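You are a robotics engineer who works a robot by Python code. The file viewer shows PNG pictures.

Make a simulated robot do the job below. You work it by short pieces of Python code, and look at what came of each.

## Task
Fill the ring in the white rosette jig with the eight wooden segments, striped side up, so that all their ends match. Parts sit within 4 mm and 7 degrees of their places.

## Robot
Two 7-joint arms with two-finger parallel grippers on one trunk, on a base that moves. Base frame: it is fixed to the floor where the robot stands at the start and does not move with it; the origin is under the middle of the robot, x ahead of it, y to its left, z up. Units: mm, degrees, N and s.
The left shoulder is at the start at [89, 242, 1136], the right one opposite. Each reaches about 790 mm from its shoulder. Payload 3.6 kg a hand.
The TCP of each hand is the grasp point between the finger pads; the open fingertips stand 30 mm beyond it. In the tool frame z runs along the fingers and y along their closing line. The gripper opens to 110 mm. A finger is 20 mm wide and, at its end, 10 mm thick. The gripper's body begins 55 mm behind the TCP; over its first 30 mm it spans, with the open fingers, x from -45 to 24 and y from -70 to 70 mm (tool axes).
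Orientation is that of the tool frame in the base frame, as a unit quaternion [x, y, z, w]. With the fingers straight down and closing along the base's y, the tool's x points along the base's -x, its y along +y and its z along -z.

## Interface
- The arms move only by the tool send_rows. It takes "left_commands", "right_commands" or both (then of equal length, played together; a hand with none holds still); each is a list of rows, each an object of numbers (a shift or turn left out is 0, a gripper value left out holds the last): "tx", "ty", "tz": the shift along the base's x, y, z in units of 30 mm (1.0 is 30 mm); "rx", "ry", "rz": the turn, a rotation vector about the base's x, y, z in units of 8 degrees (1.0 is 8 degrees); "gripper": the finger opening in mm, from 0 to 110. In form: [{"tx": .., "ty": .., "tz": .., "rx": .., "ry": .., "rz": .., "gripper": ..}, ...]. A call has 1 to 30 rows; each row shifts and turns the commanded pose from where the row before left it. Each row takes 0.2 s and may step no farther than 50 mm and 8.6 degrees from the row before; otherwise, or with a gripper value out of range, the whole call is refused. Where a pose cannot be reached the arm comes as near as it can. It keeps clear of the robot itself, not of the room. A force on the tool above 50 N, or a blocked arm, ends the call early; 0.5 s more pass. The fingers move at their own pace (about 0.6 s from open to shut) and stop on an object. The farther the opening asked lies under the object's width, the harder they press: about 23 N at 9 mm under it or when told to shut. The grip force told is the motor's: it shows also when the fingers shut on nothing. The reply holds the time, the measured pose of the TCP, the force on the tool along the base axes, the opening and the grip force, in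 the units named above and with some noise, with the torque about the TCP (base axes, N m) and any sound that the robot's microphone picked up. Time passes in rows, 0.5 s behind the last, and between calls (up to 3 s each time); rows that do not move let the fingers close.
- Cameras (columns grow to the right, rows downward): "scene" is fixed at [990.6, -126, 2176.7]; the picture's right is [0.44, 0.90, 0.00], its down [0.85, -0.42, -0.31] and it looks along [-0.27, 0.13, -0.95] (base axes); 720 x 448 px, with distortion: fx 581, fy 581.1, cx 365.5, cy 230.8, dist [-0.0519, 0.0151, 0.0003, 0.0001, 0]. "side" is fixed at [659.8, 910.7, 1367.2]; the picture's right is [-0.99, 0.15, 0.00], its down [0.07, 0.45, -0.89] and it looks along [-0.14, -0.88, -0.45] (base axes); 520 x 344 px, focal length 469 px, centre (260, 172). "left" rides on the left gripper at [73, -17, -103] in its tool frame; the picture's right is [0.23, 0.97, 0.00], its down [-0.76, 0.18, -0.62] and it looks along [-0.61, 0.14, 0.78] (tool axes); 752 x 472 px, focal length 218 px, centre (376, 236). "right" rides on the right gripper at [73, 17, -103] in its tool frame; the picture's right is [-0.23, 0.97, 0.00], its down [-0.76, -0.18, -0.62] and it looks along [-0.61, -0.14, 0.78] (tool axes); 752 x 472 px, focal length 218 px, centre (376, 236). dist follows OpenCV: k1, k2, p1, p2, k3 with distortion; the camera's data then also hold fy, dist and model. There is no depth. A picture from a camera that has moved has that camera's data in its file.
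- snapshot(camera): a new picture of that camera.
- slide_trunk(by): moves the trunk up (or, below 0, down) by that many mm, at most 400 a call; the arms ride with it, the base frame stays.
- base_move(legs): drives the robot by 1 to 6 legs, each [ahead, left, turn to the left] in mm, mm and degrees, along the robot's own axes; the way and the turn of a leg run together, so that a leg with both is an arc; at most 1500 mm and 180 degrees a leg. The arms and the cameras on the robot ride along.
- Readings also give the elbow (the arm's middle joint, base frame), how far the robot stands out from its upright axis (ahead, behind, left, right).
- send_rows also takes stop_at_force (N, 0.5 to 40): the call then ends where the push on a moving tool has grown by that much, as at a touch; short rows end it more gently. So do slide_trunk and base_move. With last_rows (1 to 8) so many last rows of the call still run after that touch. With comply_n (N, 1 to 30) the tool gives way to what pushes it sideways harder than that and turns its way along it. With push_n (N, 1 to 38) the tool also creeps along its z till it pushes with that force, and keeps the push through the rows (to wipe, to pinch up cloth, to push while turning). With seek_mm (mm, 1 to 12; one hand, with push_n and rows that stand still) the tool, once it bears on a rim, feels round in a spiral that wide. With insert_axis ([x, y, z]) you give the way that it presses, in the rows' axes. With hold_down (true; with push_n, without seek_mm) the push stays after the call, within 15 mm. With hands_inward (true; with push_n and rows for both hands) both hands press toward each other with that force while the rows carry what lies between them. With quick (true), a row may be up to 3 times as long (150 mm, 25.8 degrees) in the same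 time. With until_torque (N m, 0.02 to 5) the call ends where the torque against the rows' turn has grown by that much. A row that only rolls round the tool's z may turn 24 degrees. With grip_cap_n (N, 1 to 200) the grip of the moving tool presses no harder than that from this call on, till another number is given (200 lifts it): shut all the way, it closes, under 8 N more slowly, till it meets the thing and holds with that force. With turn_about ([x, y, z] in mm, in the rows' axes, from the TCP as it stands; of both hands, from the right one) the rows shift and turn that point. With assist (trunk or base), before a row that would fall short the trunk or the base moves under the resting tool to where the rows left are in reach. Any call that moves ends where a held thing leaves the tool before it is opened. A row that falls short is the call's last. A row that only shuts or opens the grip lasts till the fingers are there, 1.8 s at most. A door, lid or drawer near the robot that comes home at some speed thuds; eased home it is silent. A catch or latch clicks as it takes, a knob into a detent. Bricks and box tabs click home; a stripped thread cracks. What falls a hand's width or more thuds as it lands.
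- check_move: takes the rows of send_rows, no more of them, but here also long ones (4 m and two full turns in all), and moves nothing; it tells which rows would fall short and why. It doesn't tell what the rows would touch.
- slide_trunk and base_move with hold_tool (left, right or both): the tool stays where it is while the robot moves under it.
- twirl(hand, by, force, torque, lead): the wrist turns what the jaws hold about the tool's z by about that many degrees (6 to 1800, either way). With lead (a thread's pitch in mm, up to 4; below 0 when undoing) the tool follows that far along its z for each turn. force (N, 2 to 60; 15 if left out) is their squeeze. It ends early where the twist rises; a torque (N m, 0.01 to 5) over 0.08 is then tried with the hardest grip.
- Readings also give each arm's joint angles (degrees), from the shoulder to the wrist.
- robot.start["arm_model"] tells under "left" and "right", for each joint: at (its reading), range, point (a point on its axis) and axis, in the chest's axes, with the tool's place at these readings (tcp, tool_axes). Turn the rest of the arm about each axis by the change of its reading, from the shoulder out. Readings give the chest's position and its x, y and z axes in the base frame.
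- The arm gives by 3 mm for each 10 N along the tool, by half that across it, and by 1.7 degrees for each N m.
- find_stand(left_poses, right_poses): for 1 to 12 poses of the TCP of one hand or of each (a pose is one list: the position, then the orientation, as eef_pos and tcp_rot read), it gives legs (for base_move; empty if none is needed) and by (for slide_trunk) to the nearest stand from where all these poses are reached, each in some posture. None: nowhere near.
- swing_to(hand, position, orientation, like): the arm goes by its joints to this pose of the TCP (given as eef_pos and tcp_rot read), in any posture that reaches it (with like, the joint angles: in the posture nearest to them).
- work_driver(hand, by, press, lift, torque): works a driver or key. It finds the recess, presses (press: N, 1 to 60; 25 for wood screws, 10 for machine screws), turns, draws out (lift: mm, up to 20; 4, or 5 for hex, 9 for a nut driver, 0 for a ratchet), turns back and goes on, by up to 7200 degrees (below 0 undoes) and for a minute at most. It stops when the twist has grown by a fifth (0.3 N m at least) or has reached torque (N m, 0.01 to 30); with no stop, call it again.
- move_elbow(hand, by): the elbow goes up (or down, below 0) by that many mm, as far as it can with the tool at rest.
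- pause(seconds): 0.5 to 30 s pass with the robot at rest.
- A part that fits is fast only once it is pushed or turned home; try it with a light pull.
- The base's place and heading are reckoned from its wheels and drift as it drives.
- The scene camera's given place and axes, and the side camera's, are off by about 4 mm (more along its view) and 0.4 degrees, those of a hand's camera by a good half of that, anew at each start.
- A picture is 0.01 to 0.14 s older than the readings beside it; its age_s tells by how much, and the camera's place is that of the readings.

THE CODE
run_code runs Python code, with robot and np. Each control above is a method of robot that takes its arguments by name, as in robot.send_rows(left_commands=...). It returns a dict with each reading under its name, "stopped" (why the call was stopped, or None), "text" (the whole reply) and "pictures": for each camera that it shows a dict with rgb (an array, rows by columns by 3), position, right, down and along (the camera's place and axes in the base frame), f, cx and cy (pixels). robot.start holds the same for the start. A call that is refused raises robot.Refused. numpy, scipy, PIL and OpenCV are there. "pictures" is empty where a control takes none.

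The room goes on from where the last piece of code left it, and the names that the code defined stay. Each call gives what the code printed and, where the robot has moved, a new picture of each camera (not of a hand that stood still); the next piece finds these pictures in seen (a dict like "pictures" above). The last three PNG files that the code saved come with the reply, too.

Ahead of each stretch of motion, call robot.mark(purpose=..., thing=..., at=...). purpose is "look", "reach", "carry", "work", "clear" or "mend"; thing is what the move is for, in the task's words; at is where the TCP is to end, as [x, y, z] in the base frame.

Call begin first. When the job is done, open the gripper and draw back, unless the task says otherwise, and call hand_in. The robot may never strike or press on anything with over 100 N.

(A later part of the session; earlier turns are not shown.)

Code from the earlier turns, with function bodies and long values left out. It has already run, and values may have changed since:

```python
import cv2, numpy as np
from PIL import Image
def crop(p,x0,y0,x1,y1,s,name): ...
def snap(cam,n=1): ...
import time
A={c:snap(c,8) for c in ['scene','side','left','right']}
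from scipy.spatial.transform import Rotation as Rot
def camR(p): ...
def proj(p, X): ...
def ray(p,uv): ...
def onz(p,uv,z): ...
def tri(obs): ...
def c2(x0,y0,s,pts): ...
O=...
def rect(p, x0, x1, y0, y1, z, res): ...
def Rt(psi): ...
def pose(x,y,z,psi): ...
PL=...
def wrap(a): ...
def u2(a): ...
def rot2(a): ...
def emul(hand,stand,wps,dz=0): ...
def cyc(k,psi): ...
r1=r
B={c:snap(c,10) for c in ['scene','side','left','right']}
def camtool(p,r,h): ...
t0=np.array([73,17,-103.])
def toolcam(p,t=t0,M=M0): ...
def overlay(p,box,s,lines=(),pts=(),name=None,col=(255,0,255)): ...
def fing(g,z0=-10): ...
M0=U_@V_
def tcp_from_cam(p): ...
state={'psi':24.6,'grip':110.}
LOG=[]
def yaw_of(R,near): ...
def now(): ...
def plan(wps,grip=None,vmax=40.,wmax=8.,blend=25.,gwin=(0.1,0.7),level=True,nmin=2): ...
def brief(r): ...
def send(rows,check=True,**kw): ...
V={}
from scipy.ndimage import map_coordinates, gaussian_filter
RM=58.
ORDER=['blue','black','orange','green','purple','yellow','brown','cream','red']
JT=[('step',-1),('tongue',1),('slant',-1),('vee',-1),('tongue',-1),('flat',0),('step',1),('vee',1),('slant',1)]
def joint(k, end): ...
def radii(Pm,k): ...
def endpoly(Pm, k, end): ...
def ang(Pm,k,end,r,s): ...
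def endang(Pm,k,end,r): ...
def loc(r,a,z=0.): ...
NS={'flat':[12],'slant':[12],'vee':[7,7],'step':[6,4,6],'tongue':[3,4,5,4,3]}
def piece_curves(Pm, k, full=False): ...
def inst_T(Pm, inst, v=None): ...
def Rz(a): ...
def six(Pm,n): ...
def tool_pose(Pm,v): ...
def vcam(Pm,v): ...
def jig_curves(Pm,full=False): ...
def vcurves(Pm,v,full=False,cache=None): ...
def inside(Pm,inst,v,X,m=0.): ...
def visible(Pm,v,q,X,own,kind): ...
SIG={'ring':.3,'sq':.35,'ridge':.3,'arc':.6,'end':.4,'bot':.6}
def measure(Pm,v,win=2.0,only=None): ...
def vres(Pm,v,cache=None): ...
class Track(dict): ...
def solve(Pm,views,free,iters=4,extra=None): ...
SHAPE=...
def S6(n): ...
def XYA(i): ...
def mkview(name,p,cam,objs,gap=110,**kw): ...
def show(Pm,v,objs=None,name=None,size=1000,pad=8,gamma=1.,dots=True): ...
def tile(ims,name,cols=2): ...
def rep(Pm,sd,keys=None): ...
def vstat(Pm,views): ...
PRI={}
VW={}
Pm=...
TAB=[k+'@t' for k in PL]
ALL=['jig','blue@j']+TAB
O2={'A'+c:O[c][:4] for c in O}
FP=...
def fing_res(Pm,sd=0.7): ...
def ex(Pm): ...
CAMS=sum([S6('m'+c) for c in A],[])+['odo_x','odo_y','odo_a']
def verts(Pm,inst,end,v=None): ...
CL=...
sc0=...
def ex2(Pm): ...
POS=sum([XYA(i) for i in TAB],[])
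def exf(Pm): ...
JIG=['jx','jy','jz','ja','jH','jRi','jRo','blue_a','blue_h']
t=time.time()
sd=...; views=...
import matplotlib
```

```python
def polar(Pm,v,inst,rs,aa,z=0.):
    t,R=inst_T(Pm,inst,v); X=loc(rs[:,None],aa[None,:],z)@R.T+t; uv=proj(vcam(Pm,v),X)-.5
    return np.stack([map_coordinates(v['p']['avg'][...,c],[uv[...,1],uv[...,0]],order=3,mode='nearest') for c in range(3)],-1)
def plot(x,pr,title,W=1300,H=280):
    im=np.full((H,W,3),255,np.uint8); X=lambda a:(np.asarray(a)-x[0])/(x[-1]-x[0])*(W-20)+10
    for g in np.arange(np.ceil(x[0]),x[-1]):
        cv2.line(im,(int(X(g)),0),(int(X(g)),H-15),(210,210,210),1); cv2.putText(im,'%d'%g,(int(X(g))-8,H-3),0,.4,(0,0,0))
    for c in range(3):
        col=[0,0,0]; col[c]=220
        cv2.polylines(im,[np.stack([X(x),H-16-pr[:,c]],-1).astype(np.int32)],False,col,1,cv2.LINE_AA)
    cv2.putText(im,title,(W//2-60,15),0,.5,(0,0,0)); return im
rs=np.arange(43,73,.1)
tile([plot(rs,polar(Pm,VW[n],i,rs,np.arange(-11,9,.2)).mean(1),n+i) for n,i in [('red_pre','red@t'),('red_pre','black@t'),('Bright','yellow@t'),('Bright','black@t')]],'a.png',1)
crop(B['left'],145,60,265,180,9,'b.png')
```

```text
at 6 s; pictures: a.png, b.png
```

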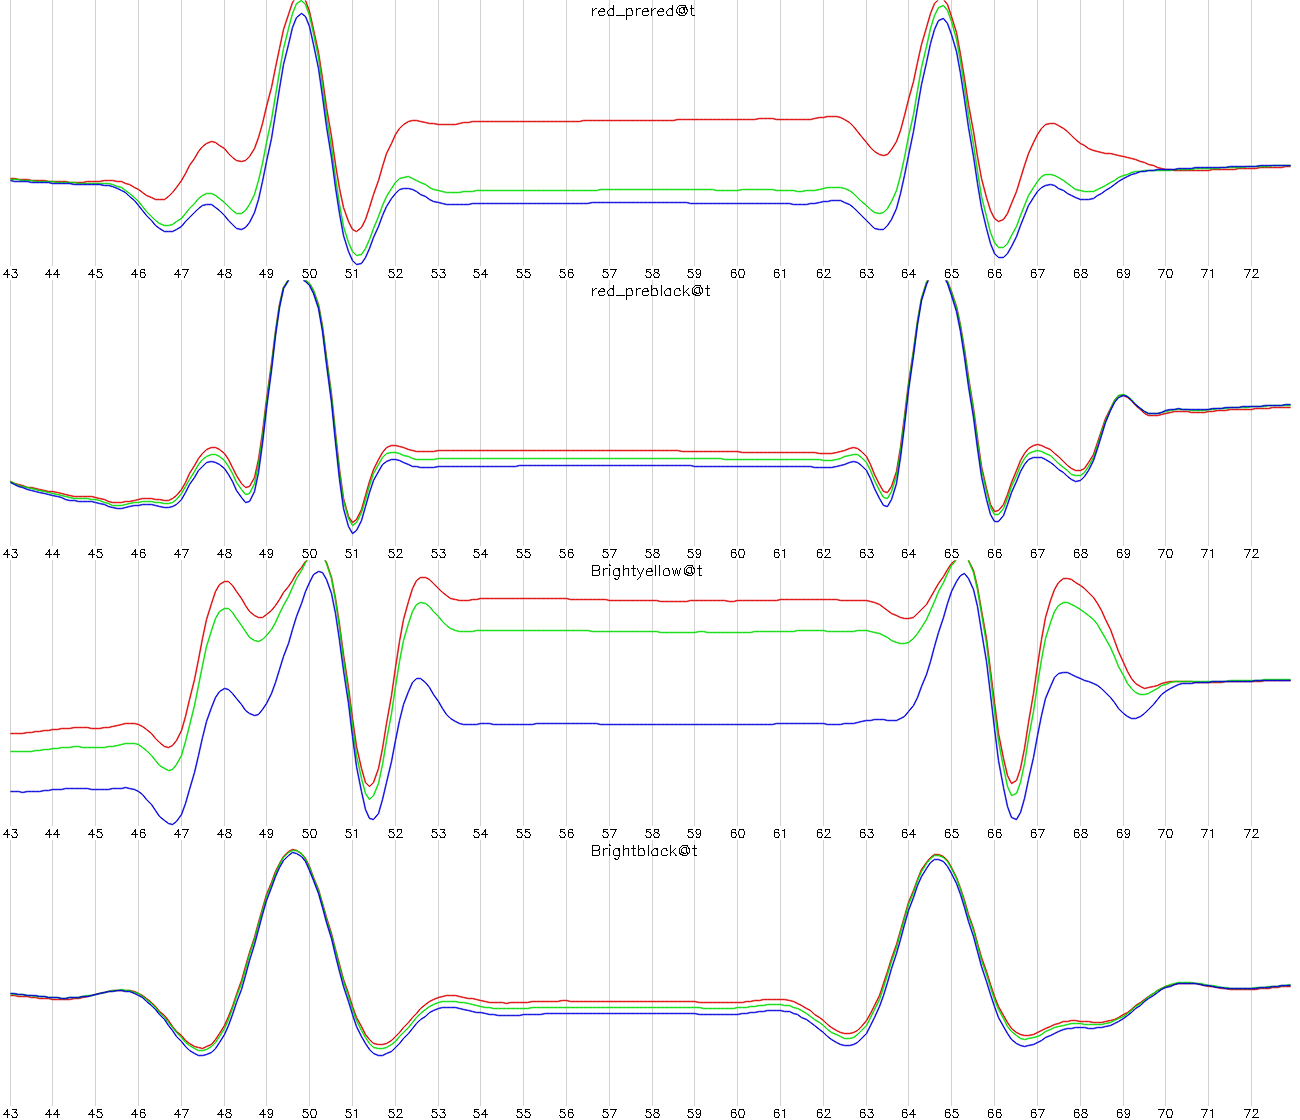

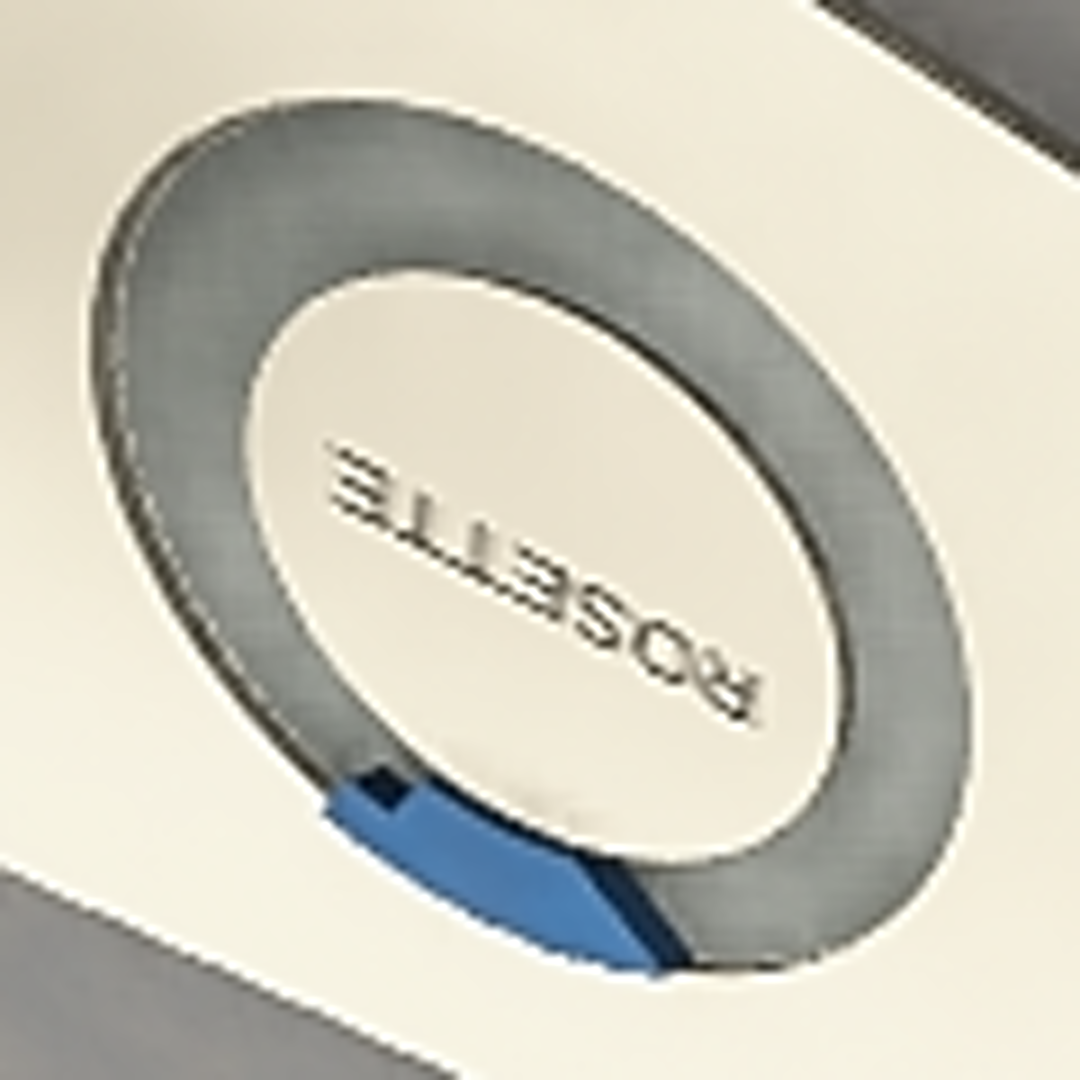

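```python
src=open('fit.py').read()
src=src.replace("arcs=[('edge',ri),('edge',ro)]","arcs=[('arci',ri),('arc',ro)]").replace("kind if kind=='ridge' else 'arc'","kind")
src=src.replace("        if only and not only(inst,kind): continue\n","        if kind=='arci' or (only and not only(inst,kind)): continue\n")
src=src.replace("    q['position']=pos;","    q['cx']=q['cx']+Pm.get('cx'+v['cam'],0.); q['cy']=q['cy']+Pm.get('cy'+v['cam'],0.); q['f']=q['f']+Pm.get('f'+v['cam'],0.)\n    q['position']=pos;")
open('fit.py','w').write(src); exec(src)
Pm.update(Ri=47.4,Ro=68.6,s1=50.0,s2=65.0,bRi=47.,bRo=69.)
SH=[k for k in SHAPE if k not in('Ri','Ro','s1','s2','bRi','bRo')]
INTR=['cxright','cyright','fright','cxleft','cyleft','fleft']
for k in INTR: PRI[k]=(0,.5 if k[0]=='c' else .3)
def fing_res(Pm,sd=0.7):
    m=six(Pm,'mright'); q=toolcam(B['right'],t0+m[:3],(Rot.from_rotvec(np.radians(m[3:])).as_matrix()@M0.T).T)
    for k in('cx','cy','f'): q[k]=q[k]+Pm.get(k+'right',0.)
    return np.concatenate([(proj(q,X)-uv)/sd for X,uv in FP])
def exf(Pm): return fing_res(Pm,.5)
for n,v in VW.items():
    if n[0] in 'AB': v['w']=2.
def bundle(extra_free=(),wins=(1.5,1.3),quiet=False):
    for win in wins:
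        views=list(VW.values())
        for v in views: measure(Pm,v,win)
        VP=sum([S6('v'+v['name']) for v in views if v['cam']=='right'],[])
        sd=solve(Pm,views,CAMS+INTR+JIG+['zt','h']+POS+VP+SH+list(extra_free),iters=2,extra=exf)
    if not quiet:
        rep(Pm,sd,CAMS[18:]+INTR+JIG+['zt','h']+SH+list(extra_free)); vstat(Pm,views); print('sumL',sum(Pm['L_'+k] for k in ORDER),np.round(fing_res(Pm,1),1))
    return sd
sd=bundle(); rep(Pm,sd,XYA('red@t'))
def grasp_pose(k,phi,near,depth=7.,rg=57.5):
    t,R=inst_T(Pm,k+'@t'); X=R@loc(rg,phi)+t; psi=Pm[k+'@ta']+phi-90
    psi=near+((psi-near+90)%180-90)
    return np.array([X[0],X[1],X[2]-depth+30,psi])
g=grasp_pose('red',-3,-65); print(g)
rows=plan([g+[0,0,22,0],g],vmax=18,blend=8)+[dict(gripper=48),dict(gripper=12),dict(gripper=12)]
robot.mark(purpose='reach',thing='red wooden segment',at=[float(x) for x in g[:3]])
r=send(rows); print(now())
V['red_grip']=snap('right',10); crop(V['red_grip'],330,150,440,250,10,'a.png')
```

```text
mright_0 0.69(0.31), mright_1 1.25(0.28), mright_2 0.90(0.40), mright_3 0.10(0.04), mright_4 0.07(0.07), mright_5 0.20(0.10), odo_x 1.55(0.66), odo_y 2.62(0.66), odo_a -0.29(0.04), cxright -0.26(0.21), cyright 0.30(0.27), fright -0.32(0.24), cxleft -0.13(0.34), cyleft 0.22(0.35), fleft -0.11(0.27), jx 616.86(0.43), jy 319.27(0.31), jz 874.62(0.48), ja 4.98(0.10), jH 109.86(0.14), jRi 46.81(0.07), jRo 69.04(0.10), blue_a 4.98(0.19), blue_h 4.62(0.22), zt 871.66(0.47), h 14.66(0.12), d_step 3.98(0.07), d_tongue 3.48(0.07), d_slant 5.34(0.14), d_vee 4.18(0.21), c_step 0.31(0.09), w_tongue 4.35(0.26), w_notch 6.16(0.12), e 0.79(0.13), L_blue 43.67(0.34), L_black 39.73(0.13), L_orange 30.96(0.55), L_green 45.37(0.53), L_purple 39.84(0.41), L_yellow 30.57(0.30), L_brown 37.01(0.56), L_cream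 45.60(0.37), L_red 36.12(0.18)
Ascene 968 mad 0.24 [0. 0. 0. 0. 0. 0.]
Aside 964 mad 0.18 [0. 0. 0. 0. 0. 0.]
Aleft 837 mad 0.24 [0. 0. 0. 0. 0. 0.]
Aright 632 mad 0.31 [-0.04  0.25 -0.05  0.02  0.03  0.01]
Bleft 439 mad 0.20 [0. 0. 0. 0. 0. 0.]
Bright 1028 mad 0.24 [-0.03 -0.25 -0.05 -0.02 -0.04  0.02]
red_pre 211 mad 0.37 [ 0.17  0.05  0.11  0.01 -0.01 -0.04]
sumL 348.882365010266 [ 0.1 -0.   0.3  0.2 -0.8  1.1 -0.8 -0.2]
red@tx 692.26(0.20), red@ty 113.29(0.23), red@ta 202.87(0.25)
[691.6220757  116.28369632 894.6552013  -70.12742353]
{'time_s': 8.0, 'right_eef_pos': [694.0, 115.6, 896.7], 'right_tcp_rot': [0.575, 0.818, 0.0, -0.001], 'right_ft_force': [0.0, -0.2, -0.1], 'right_torque': [-0.03, -0.01, -0.01], 'right_finger_gap': 21.7, 'right_gripper_force': 23.0, 'right_joint angles': [94.1, 50.5, -89.3, 100.5, -127.9, 104.1, -67.6], 'right_elbow': [588.1, -155.3, 1110.9], 'chest position': [178.6, 166.7, 1138.5], 'stopped': None}
  >> right_mean force: [-0.14, 0.05, -0.12]
  >> right joints allow a turn about the tool's z of: [260.0, -110.0]
(array([692.36564488, 115.41739642, 895.04587299]), array([[-0.3366309 ,  0.94163216, -0.00291907],
       [ 0.94163303,  0.33663661,  0.00174204],
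       [ 0.00262302, -0.00216227, -0.99999422]]), np.float64(-70.32786190922607))
at 8 s; pictures: scene, right, side, a.png
```

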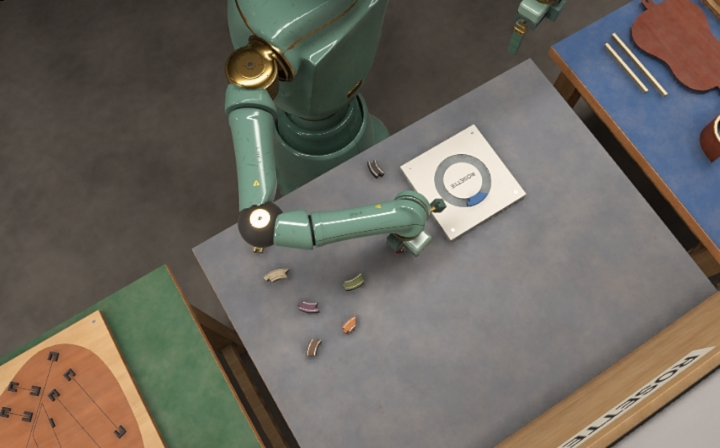

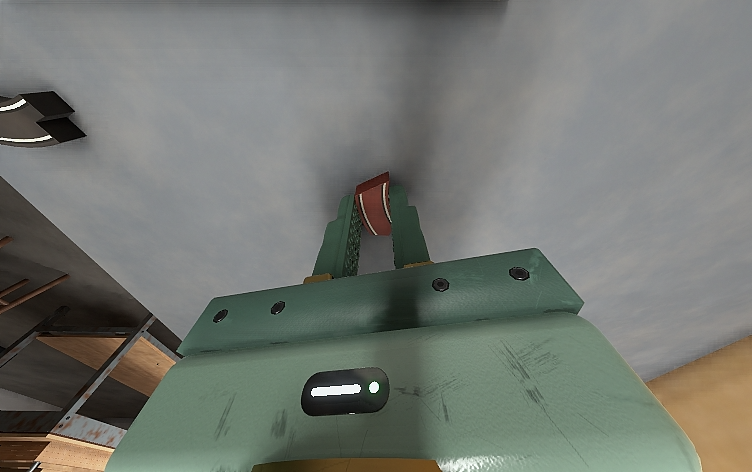

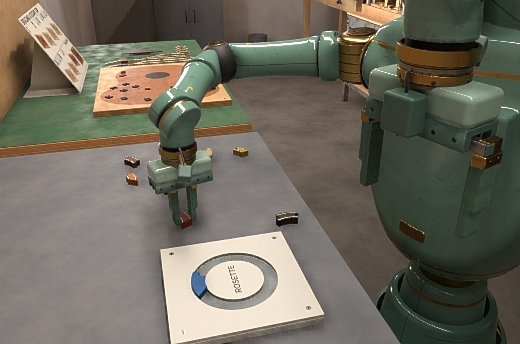

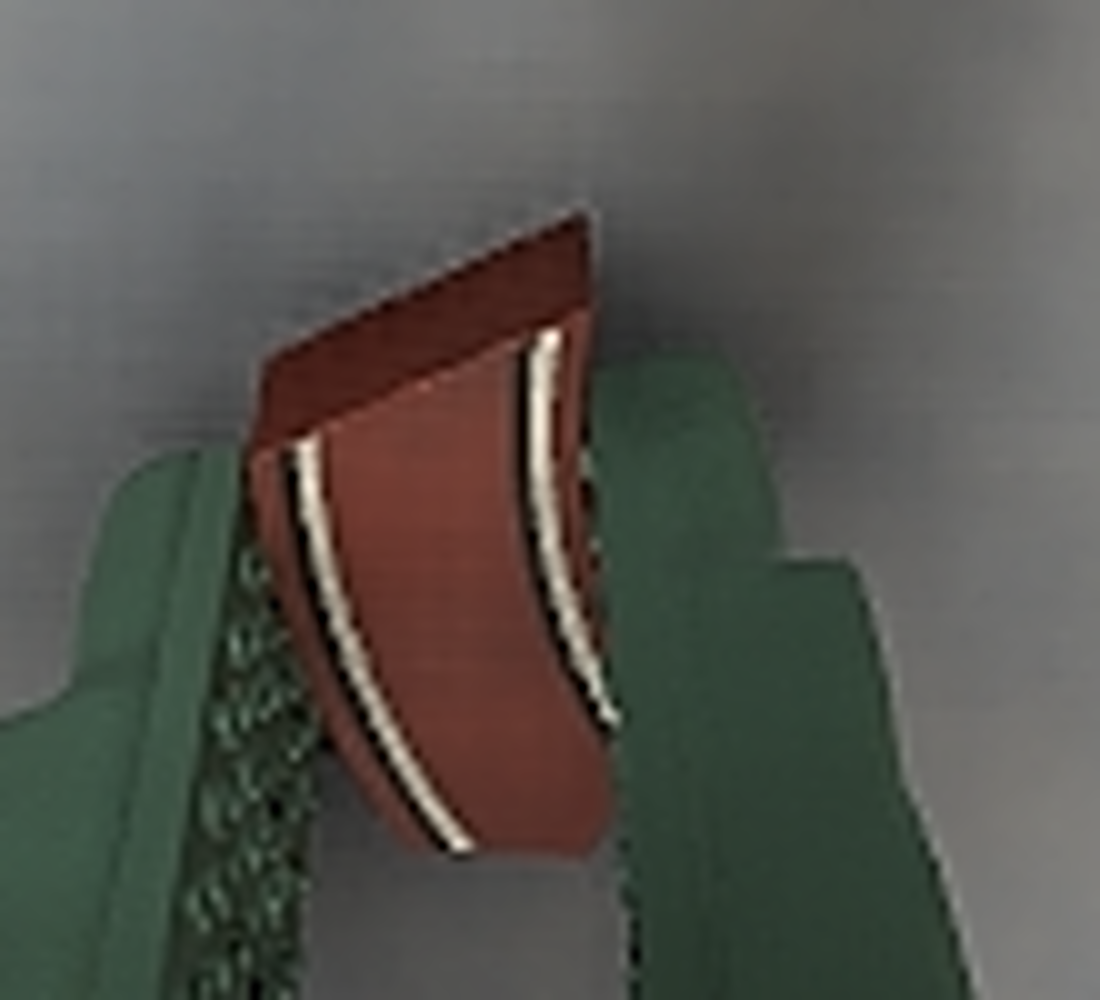

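```python
def init_held(k,v):
    t,R=v['tool']; T,Q=inst_T(Pm,k+'@t'); L=R.T@(T-t); Rl=np.diag([-1.,1,-1])@R.T@Q; i=k+'@h'
    Pm.update({i+'x':L[0],i+'y':L[1],i+'z':L[2],i+'a':float(np.degrees(np.arctan2(Rl[1,0],Rl[0,0]))),i+'rx':0.,i+'ry':0.})
    PRI[i+'z']=(L[2],.3); PRI[i+'rx']=(0,.4); PRI[i+'ry']=(0,.3)
def HP(k): return [k+'@h'+s for s in('x','y','z','a','rx','ry')]
def fitview(v,free,wins=(2.5,1.8,1.3,1.3),only=None):
    for w in wins:
        measure(Pm,v,w,only); sd=solve(Pm,[v],free,iters=3)
    return sd
v=mkview('red_grip',V['red_grip'],'right',['red@h','black@t'],gap=21.7+2)
init_held('red',v); rep(Pm,{},HP('red'))
sd=fitview(v,HP('red')+S6('vred_grip')); rep(Pm,sd)
tile([show(Pm,v,[i],size=700,gamma=.7) for i in v['objs']],'b.png')
def place_pose(k,a,ztop,near,r=RM):
    # tool pose (x,y,z,psi), level tool, that puts held k at ring angle a
    i=k+'@h'; psi=a-Pm[i+'a']; psi=near+wrap(psi-near)
    X=np.r_[np.array([Pm['jx'],Pm['jy']])+r*u2(a),ztop]-Rt(psi).as_matrix()@[Pm[i+'x'],Pm[i+'y'],Pm[i+'z']]
    return np.r_[X,psi]
aT=Pm['blue_a']+Pm['L_blue']/2+1.1+Pm['L_red']/2
g=place_pose('red',aT,Pm['jz']+15+8.5,-226); print(aT,g)
t,R,psi=now()
rows=plan([[t[0],t[1],938,psi-8],g+[0,0,16,3],g],blend=18); print(len(rows))
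robot.mark(purpose='carry',thing='red wooden segment',at=[float(g[0]),float(g[1]),float(g[2]-14)])
r=send(rows); print(now())
```

```text
red@hx -2.03(0.00), red@hy -0.77(0.00), red@hz 23.39(0.00), red@ha -86.80(0.00), red@hrx 0.00(0.00), red@hry 0.00(0.00)
red@hx -3.71(0.15), red@hy -0.71(0.06), red@hz 23.42(0.25), red@ha -87.08(0.25), red@hrx 0.01(0.28), red@hry 0.04(0.29), vred_grip_0 -0.32(0.13), vred_grip_1 0.64(0.10), vred_grip_2 0.16(0.12), vred_grip_3 0.03(0.04), vred_grip_4 0.05(0.03), vred_grip_5 -0.14(0.03)
45.97644407837414 [ 659.18430935  357.77983867  921.54123777 -226.94551147]
22
{'time_s': 12.9, 'right_eef_pos': [658.6, 358.1, 923.0], 'right_tcp_rot': [0.919, -0.395, -0.003, 0.0], 'right_ft_force': [0.4, -0.1, 0.1], 'right_torque': [0.01, 0.03, -0.03], 'right_finger_gap': 21.4, 'right_gripper_force': 23.3, 'right_joint angles': [91.5, 6.2, -77.2, 63.3, -143.4, 118.2, 86.7], 'right_elbow': [579.5, 79.6, 1091.0], 'chest position': [178.5, 166.8, 1138.7], 'stopped': None}
  >> right joints allow a turn about the tool's z of: [90.0, -270.0]
(array([658.65863303, 358.57439682, 922.02078968]), array([[ 6.85794362e-01, -7.27787397e-01, -3.40547860e-03],
       [-7.27791906e-01, -6.85798021e-01, -1.26006638e-04],
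       [-2.24376444e-03,  2.56489440e-03, -9.99994193e-01]]), np.float64(-226.70142307353947))
at 13 s; pictures: scene, right, side, b.png
```

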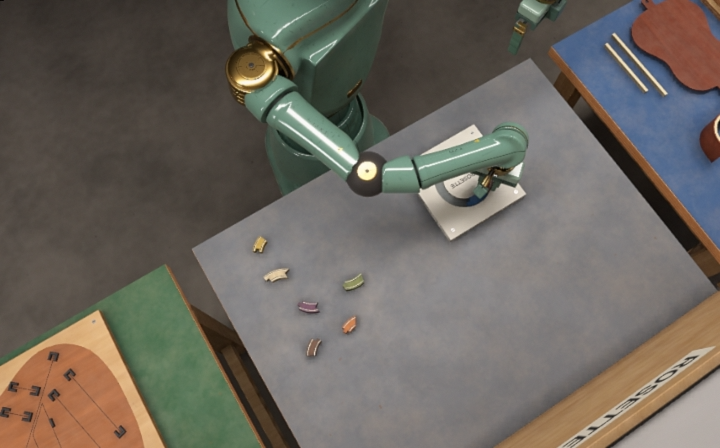

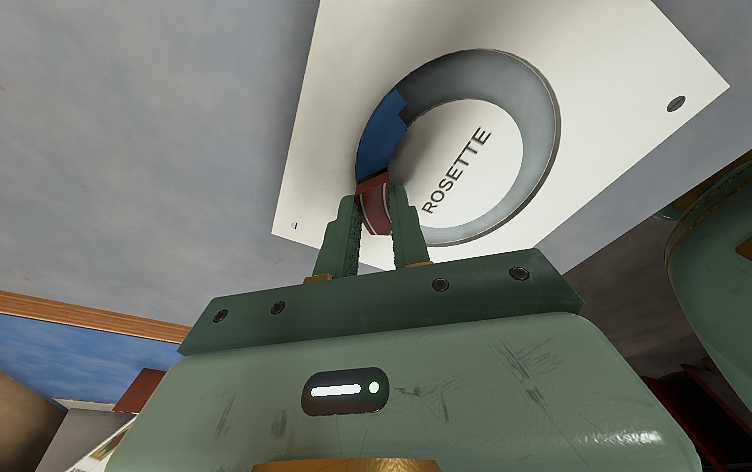

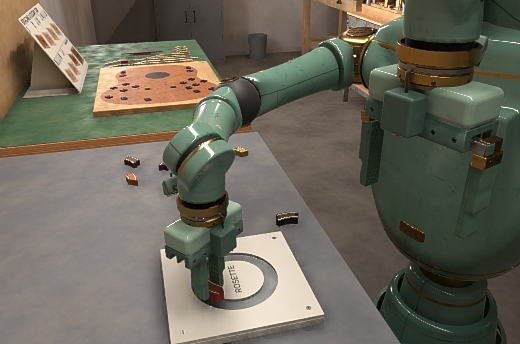

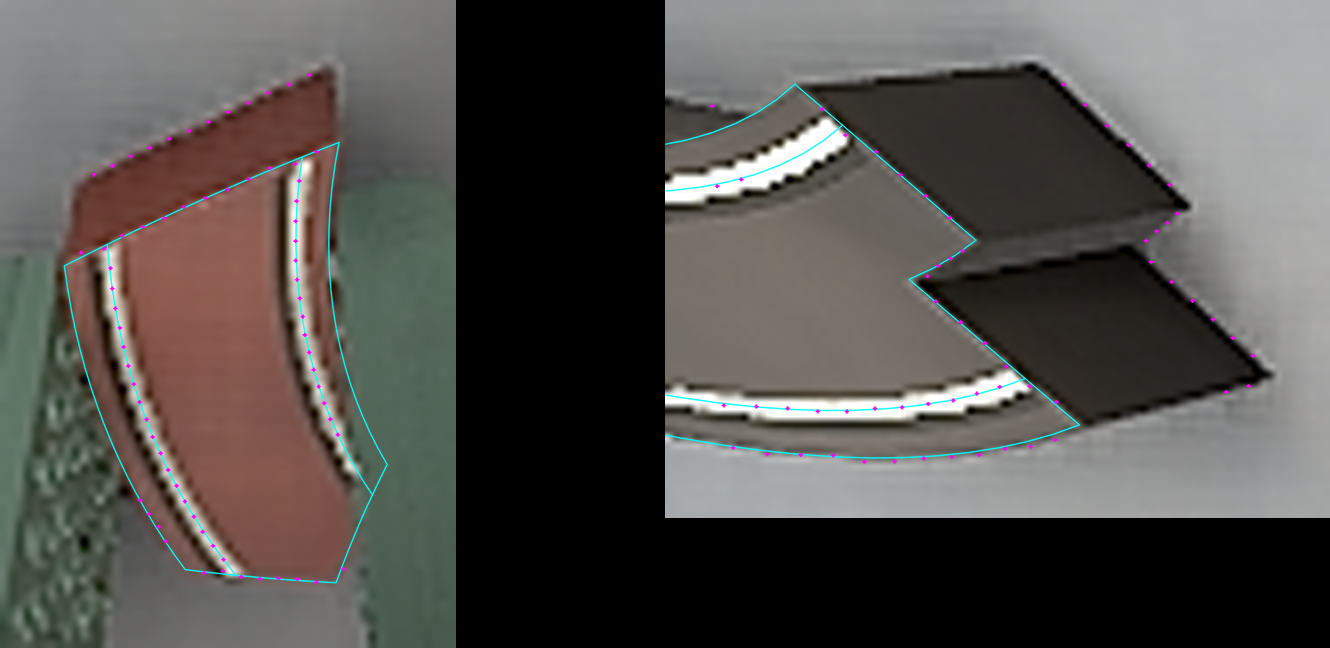

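```python
src=open('fit.py').read().replace("PRI[k]=(0,0.15 if i<3 else 0.04)","PRI[k]=(0,0.7 if i<3 else 0.15)"); open('fit.py','w').write(src); exec(src)
for n,v in VW.items():
    if v['cam']=='right':
        for i,k in enumerate(S6('v'+n)): PRI[k]=(0,0.7 if i<3 else 0.15)
V['red_hov']=snap('right',10)
v=mkview('red_hov',V['red_hov'],'right',['jig','blue@j','red@h'],gap=23.5)
sd=fitview(v,S6('vred_hov'),wins=(4,2.5,1.5),only=lambda i,k:i=='jig'); rep(Pm,sd)
PRI['red@hz']=(23.3,1)
sd=bundle(HP('red'),wins=(2,1.5,1.3))
show(Pm,v,['jig'],'a.png',size=1300,gamma=.7)
q=dict(v['p']); q['rgb']=(255*(q['avg']/255)**.7).astype(np.uint8); crop(q,335,35,575,260,5,'b.png')
def cmd_pose(n=None):
    t=np.zeros(3); R=Rot.identity()
    for rows,r in LOG[:n]:
        for w in rows:
            t=t+30*np.array([w.get(k,0) for k in('tx','ty','tz')]); R=Rot.from_rotvec(np.radians(8*np.array([w.get(k,0) for k in('rx','ry','rz')])))*R
    return t,R
for n,name in enumerate(['Bright','red_pre','red_grip','red_hov']):
    t,R=cmd_pose(n); tv,Rv=tool_pose(Pm,VW[name]); tc,Rc=VW[name]['tool']; rr=LOG[n-1][1] if n else r1
    f=lambda M:np.round(np.degrees((Rot.from_matrix(M)*(R*Rt(24.6)).inv()).as_rotvec()),2)
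    print(name,'vis',np.round(tv-t,2),f(Rv),'cam',np.round(tc-t,2),f(Rc),'read',np.round(np.array(rr['right_eef_pos'])-t,2),f(Rot.from_quat(rr['right_tcp_rot']).as_matrix()))
```

```text
vred_hov_0 0.40(0.06), vred_hov_1 -0.89(0.06), vred_hov_2 0.22(0.07), vred_hov_3 0.20(0.04), vred_hov_4 0.17(0.05), vred_hov_5 0.02(0.03)
mright_0 1.14(0.31), mright_1 1.17(0.32), mright_2 1.18(0.41), mright_3 0.11(0.08), mright_4 -0.13(0.10), mright_5 0.11(0.10), odo_x 2.80(0.64), odo_y 2.55(0.67), odo_a -0.25(0.05), cxright -0.05(0.20), cyright 0.26(0.27), fright -0.15(0.24), cxleft -0.05(0.35), cyleft 0.28(0.36), fleft -0.12(0.27), jx 617.20(0.41), jy 319.07(0.37), jz 874.79(0.55), ja 5.13(0.10), jH 109.68(0.12), jRi 46.73(0.06), jRo 69.00(0.08), blue_a 5.15(0.13), blue_h 4.64(0.19), zt 872.04(0.55), h 14.65(0.09), d_step 3.89(0.05), d_tongue 3.44(0.07), d_slant 5.36(0.08), d_vee 4.09(0.15), c_step 0.27(0.06), w_tongue 4.37(0.26), w_notch 6.78(0.10), e 0.92(0.10), L_blue 43.86(0.15), L_black 39.59(0.13), L_orange 30.92(0.55), L_green 45.12(0.52), L_purple 39.69(0.41), L_yellow 30.50(0.30), L_brown 36.84(0.56), L_cream 45.56(0.37), L_red 36.16(0.14), red@hx -3.83(0.29), red@hy -0.86(0.17), red@hz 23.57(0.48), red@ha -87.07(0.21), red@hrx -0.04(0.26), red@hry 0.00(0.29)
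Ascene 966 mad 0.24 [0. 0. 0. 0. 0. 0.]
Aside 963 mad 0.18 [0. 0. 0. 0. 0. 0.]
Aleft 830 mad 0.23 [0. 0. 0. 0. 0. 0.]
Aright 635 mad 0.28 [-0.16  1.36 -0.63 -0.01  0.11 -0.01]
Bleft 439 mad 0.17 [0. 0. 0. 0. 0. 0.]
Bright 1034 mad 0.22 [-0.38 -0.71 -0.29  0.02 -0.06  0.09]
red_pre 214 mad 0.38 [1.04 0.43 0.61 0.06 0.02 0.02]
red_grip 130 mad 0.34 [-0.43  0.61  0.14  0.03  0.03 -0.1 ]
red_hov 314 mad 0.48 [ 0.4  -1.14  0.25  0.11  0.08  0.06]
sumL 348.23354187298645 [ 0.2 -0.2  0.4  0.  -0.5  1.  -0.5 -0.1]
Bright vis [ 575.02  131.7  1147.61] [-0.07  0.07  0.11] cam [ 575.4   132.41 1147.9 ] [-0.09  0.14  0.03] read [ 574.9  131.6 1149.6] [-0.14  0.09 -0.  ]
red_pre vis [ 575.27  132.25 1149.22] [0.01 0.25 0.  ] cam [ 574.23  131.82 1148.61] [-0.05  0.23 -0.02] read [ 575.4   130.91 1150.6 ] [-0.22  0.18  0.03]
red_grip vis [ 574.54  131.56 1149.13] [ 0.1   0.43 -0.32] cam [ 574.98  130.95 1149.  ] [ 0.07  0.4  -0.22] read [ 576.61  131.13 1150.65] [ 0.03  0.33 -0.1 ]
red_hov vis [ 574.85  130.6  1149.73] [ 0.2  -0.12  0.09] cam [ 574.45  131.74 1149.48] [ 0.09 -0.2   0.03] read [ 574.39  131.27 1150.46] [ 0.23 -0.08  0.21]
at 13 s; pictures: a.png, b.png
```

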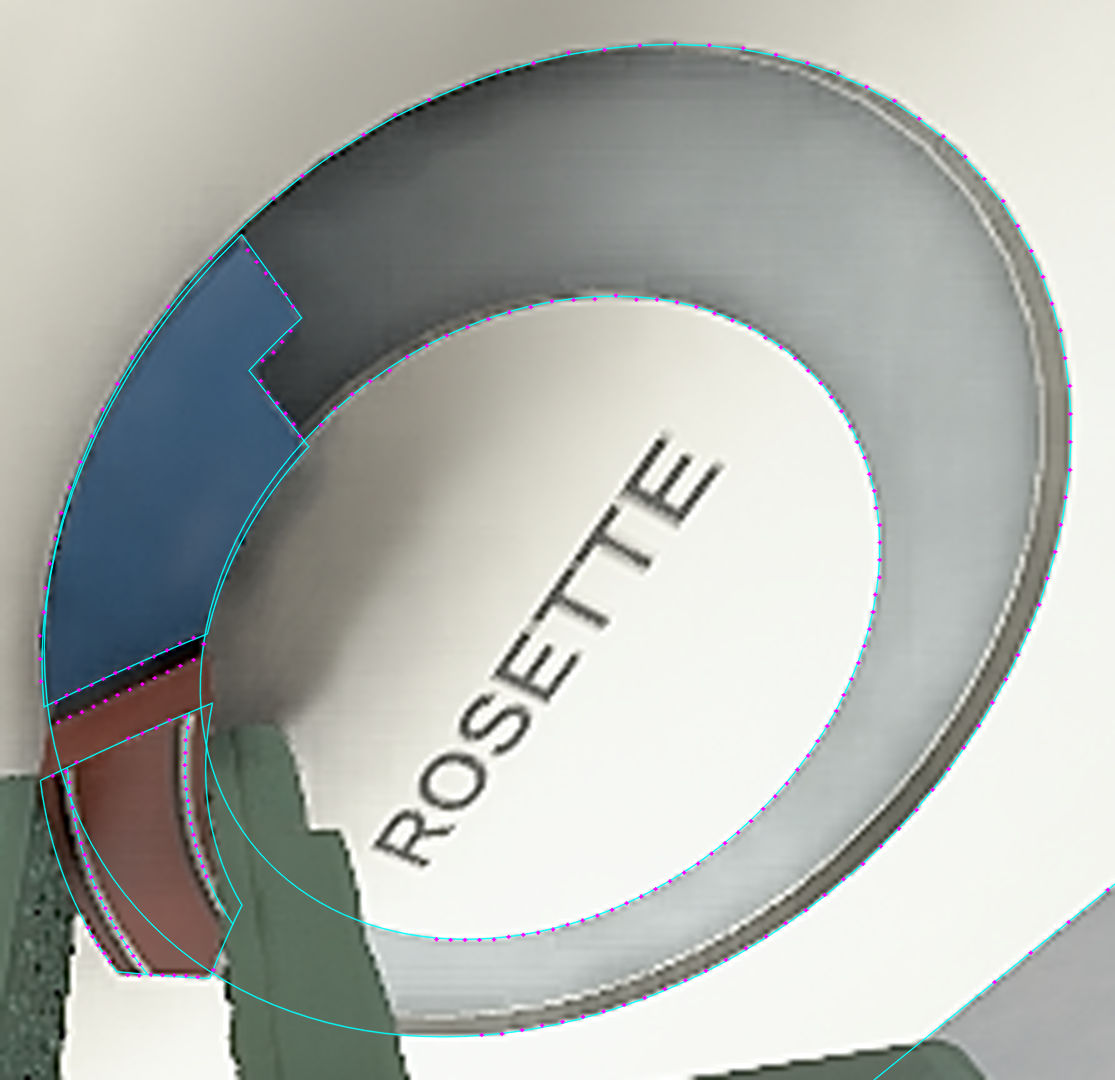

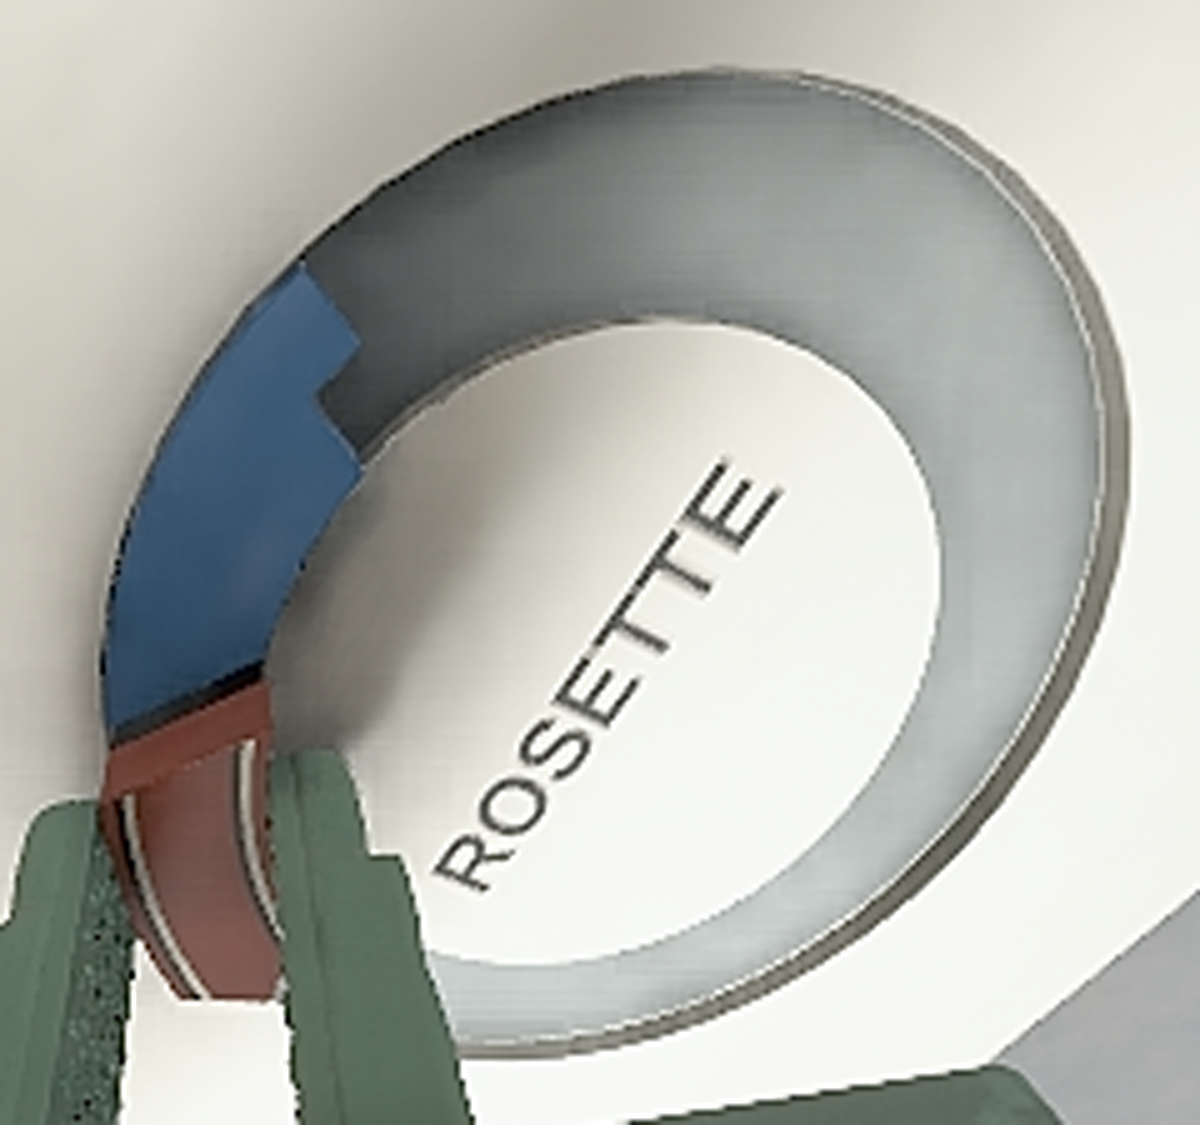

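```python
def wallprof(v,r,far,zs,half=20):
    q=vcam(Pm,v); c=np.array([Pm['jx'],Pm['jy'],Pm['jz']]); d=c-q['position']; a0=np.degrees(np.arctan2(d[1],d[0]))+(0 if far else 180)
    X=loc(r,a0+np.arange(-half,half,.3)[None,:],zs[:,None])+[RM,0,0]+c; uv=proj(q,X)-.5
    print(v['name'],'slope',(np.hypot(*d[:2])+(r if far else -r))/-d[2])
    return np.stack([map_coordinates(v['p']['avg'][...,c],[uv[...,1],uv[...,0]],order=3,mode='nearest') for c in range(3)],-1).mean(1)
zs=np.arange(-14,4,.05)
tile([plot(zs,wallprof(VW[n],r,f,zs),n+str(r)) for n,r,f in [('red_hov',69,1),('Aright',69,1),('Aright',46.75,0),('Bleft',69,1),('Aside',46.75,0)]],'a.png',1)
def held_state(k,v):
    t,R=inst_T(Pm,k+'@h',v); c=np.array([Pm['jx'],Pm['jy']]); L=Pm['L_'+k]/2; out=[]
    for ph in(-L,0,L):
        X=R@loc(RM,ph,-15.)+t; d=X[:2]-c; out.append((np.hypot(*d),np.degrees(np.arctan2(d[1],d[0]))%360,X[2]-Pm['jz']))
    return np.round(out,2)
print(held_state('red',VW['red_hov']),'blue end',Pm['blue_a']+Pm['L_blue']/2)
```

```text
red_hov slope 1.0325193605777387
Aright slope 1.693787372257864
Aright slope 1.3854842433601269
Bleft slope 0.9144317370798211
Aside slope 1.1107263017496392
[[57.59 28.28  8.87]
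 [57.63 46.49  8.93]
 [57.71 64.68  9.01]] blue end 27.080449587647173
at 13 s; pictures: a.png
```

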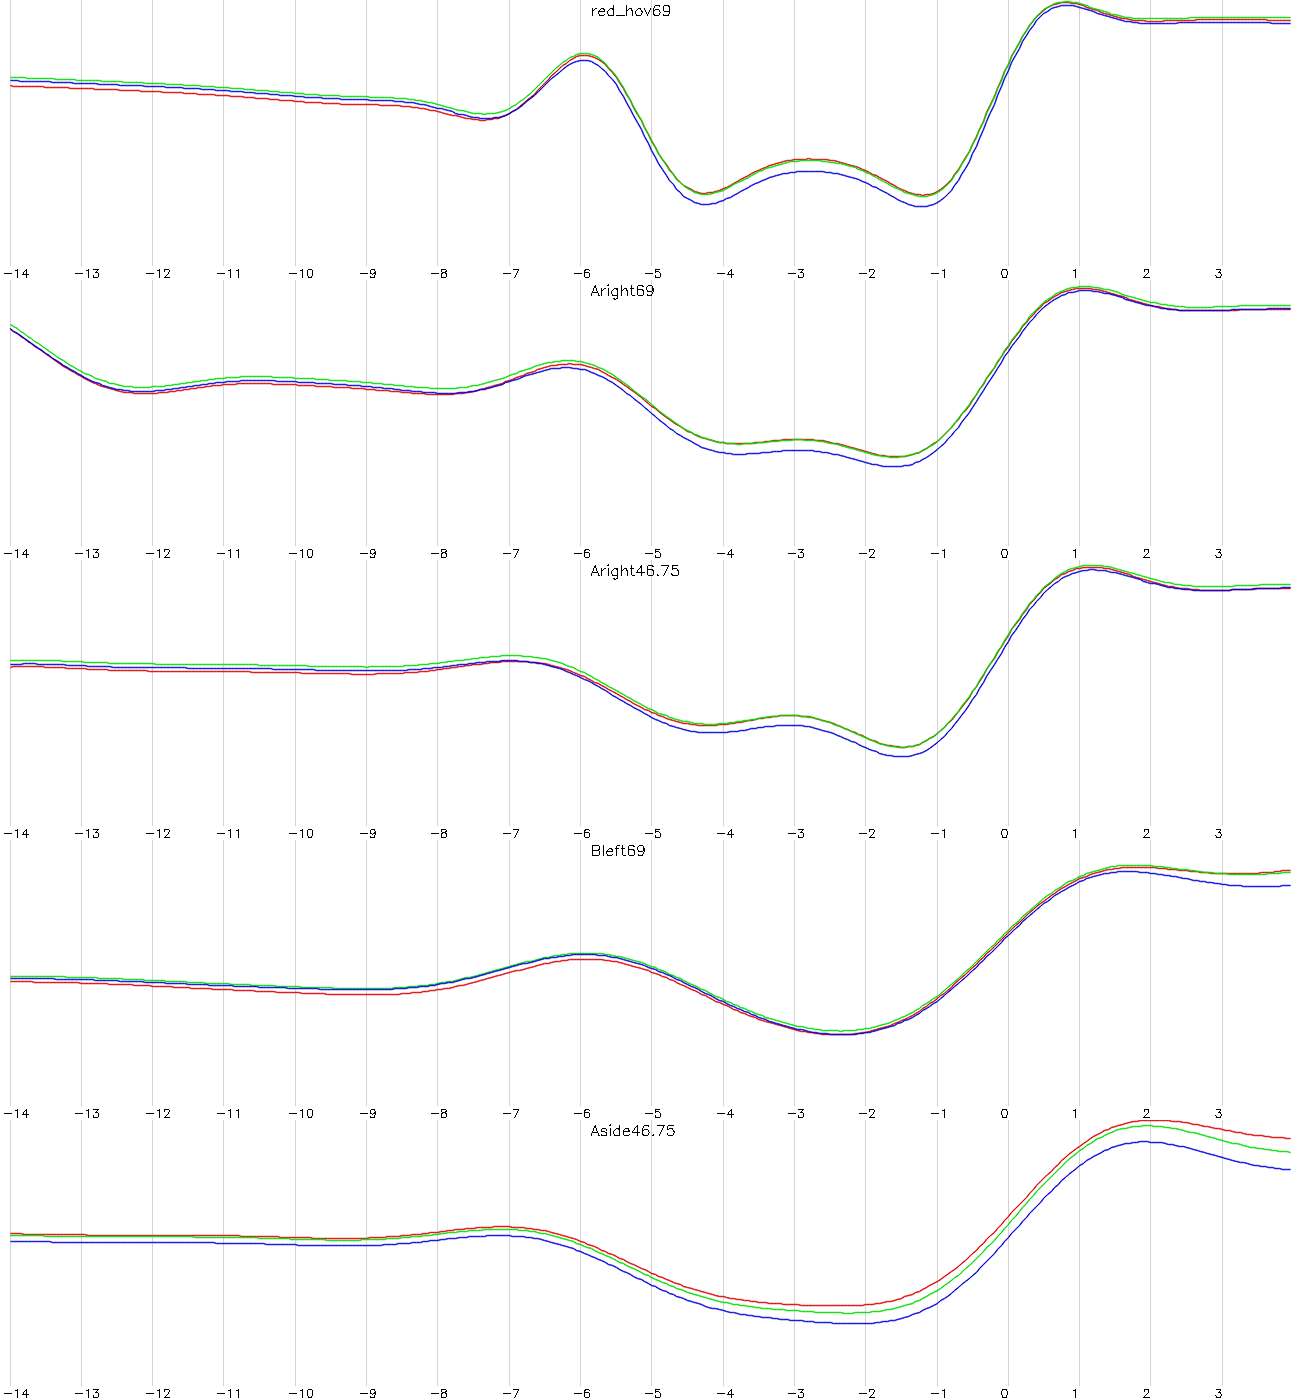

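```python
def vis_now(v):
    t,R=tool_pose(Pm,v); state['psi']=yaw_of(R,state['psi']); return t,R,state['psi']
def tilt(v):
    t,R,psi=vis_now(v); return np.degrees((Rot.from_matrix(R)*Rt(psi).inv()).as_rotvec())
def row(d=(0,0,0),w=(0,0,0),g=None):
    o=dict(zip(['tx','ty','tz','rx','ry','rz'],map(float,np.r_[np.array(d)/30,np.array(w)/8])))
    if g is not None: o['gripper']=float(g)
    return o
def correction(k,v,aT,rT=None,level=0.7):
    rT=rT or (Pm['jRi']+Pm['jRo'])/2
    t,R=inst_T(Pm,k+'@h',v); tt,Rr=tool_pose(Pm,v)
    w=-tilt(v)*level; w[2]=wrap(aT-np.degrees(np.arctan2(R[1,0],R[0,0])))
    Xb=R@[0,0,-15.]+t; Xn=tt+Rot.from_rotvec(np.radians(w)).apply(Xb-tt)
    d=np.array([Pm['jx'],Pm['jy']])+rT*u2(aT)-Xn[:2]
    return d,w,Xb[2]-Pm['jz']
def insert_rows(k,v,aT,rT=None,first=1.0,over=0.8):
    d,w,hb=correction(k,v,aT,rT); D=hb+5.2+over-first; n=int(np.ceil(D/2.2))
    print('corr',np.round(d,2),np.round(w,2),'down',round(D+first,2))
    return [row([d[0],d[1],-first*.3],w),row([0,0,-first*.7])]+[row([0,0,-D/n])]*n+[row(),row()]
v=VW['red_hov']; print(tilt(v))
aT=Pm['blue_a']+Pm['L_blue']/2+1.1+Pm['L_red']/2
rows=insert_rows('red',v,aT)
r=send(rows,stop_at_force=5)
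def look(name,objs,gap):
    V[name]=snap('right',10); return mkview(name,V[name],'right',objs,gap=gap)
v=look('red_in',['jig','blue@j','red@h'],23.5)
fitview(v,S6('vred_in'),wins=(4,2.5,1.5),only=lambda i,k:i=='jig')
old={k:Pm[k] for k in HP('red')}
measure(Pm,v,2.); print(held_state('red',v)); vstat(Pm,[v])
show(Pm,v,['red@h','blue@j'],'a.png',gamma=.6);
```

```text
[ 0.10252838  0.27034148 -0.00028642]
corr [0.2  0.06] [-0.07 -0.19 -0.03] down 14.93
{'time_s': 15.2, 'right_eef_pos': [657.1, 357.6, 908.2], 'right_tcp_rot': [0.919, -0.394, -0.003, -0.001], 'right_ft_force': [1.6, 1.0, 0.5], 'right_torque': [0.01, -0.07, -0.02], 'right_finger_gap': 21.4, 'right_gripper_force': 22.8, 'right_joint angles': [89.9, 6.3, -77.3, 63.2, -143.9, 116.5, 87.3], 'right_elbow': [577.1, 78.1, 1083.1], 'chest position': [178.7, 166.9, 1138.7], 'stopped': None}
  >> right_mean force: [0.92, 0.9, 0.81]
  >> right joints allow a turn about the tool's z of: [90.0, -270.0]
[[57.61 28.23 -6.08]
 [57.59 46.44 -6.03]
 [57.61 64.65 -5.97]]
red_in 288 mad 0.48 [ 0.61 -0.59 -0.77  0.03 -0.07  0.05]
at 15 s; pictures: scene, right, side, a.png
```

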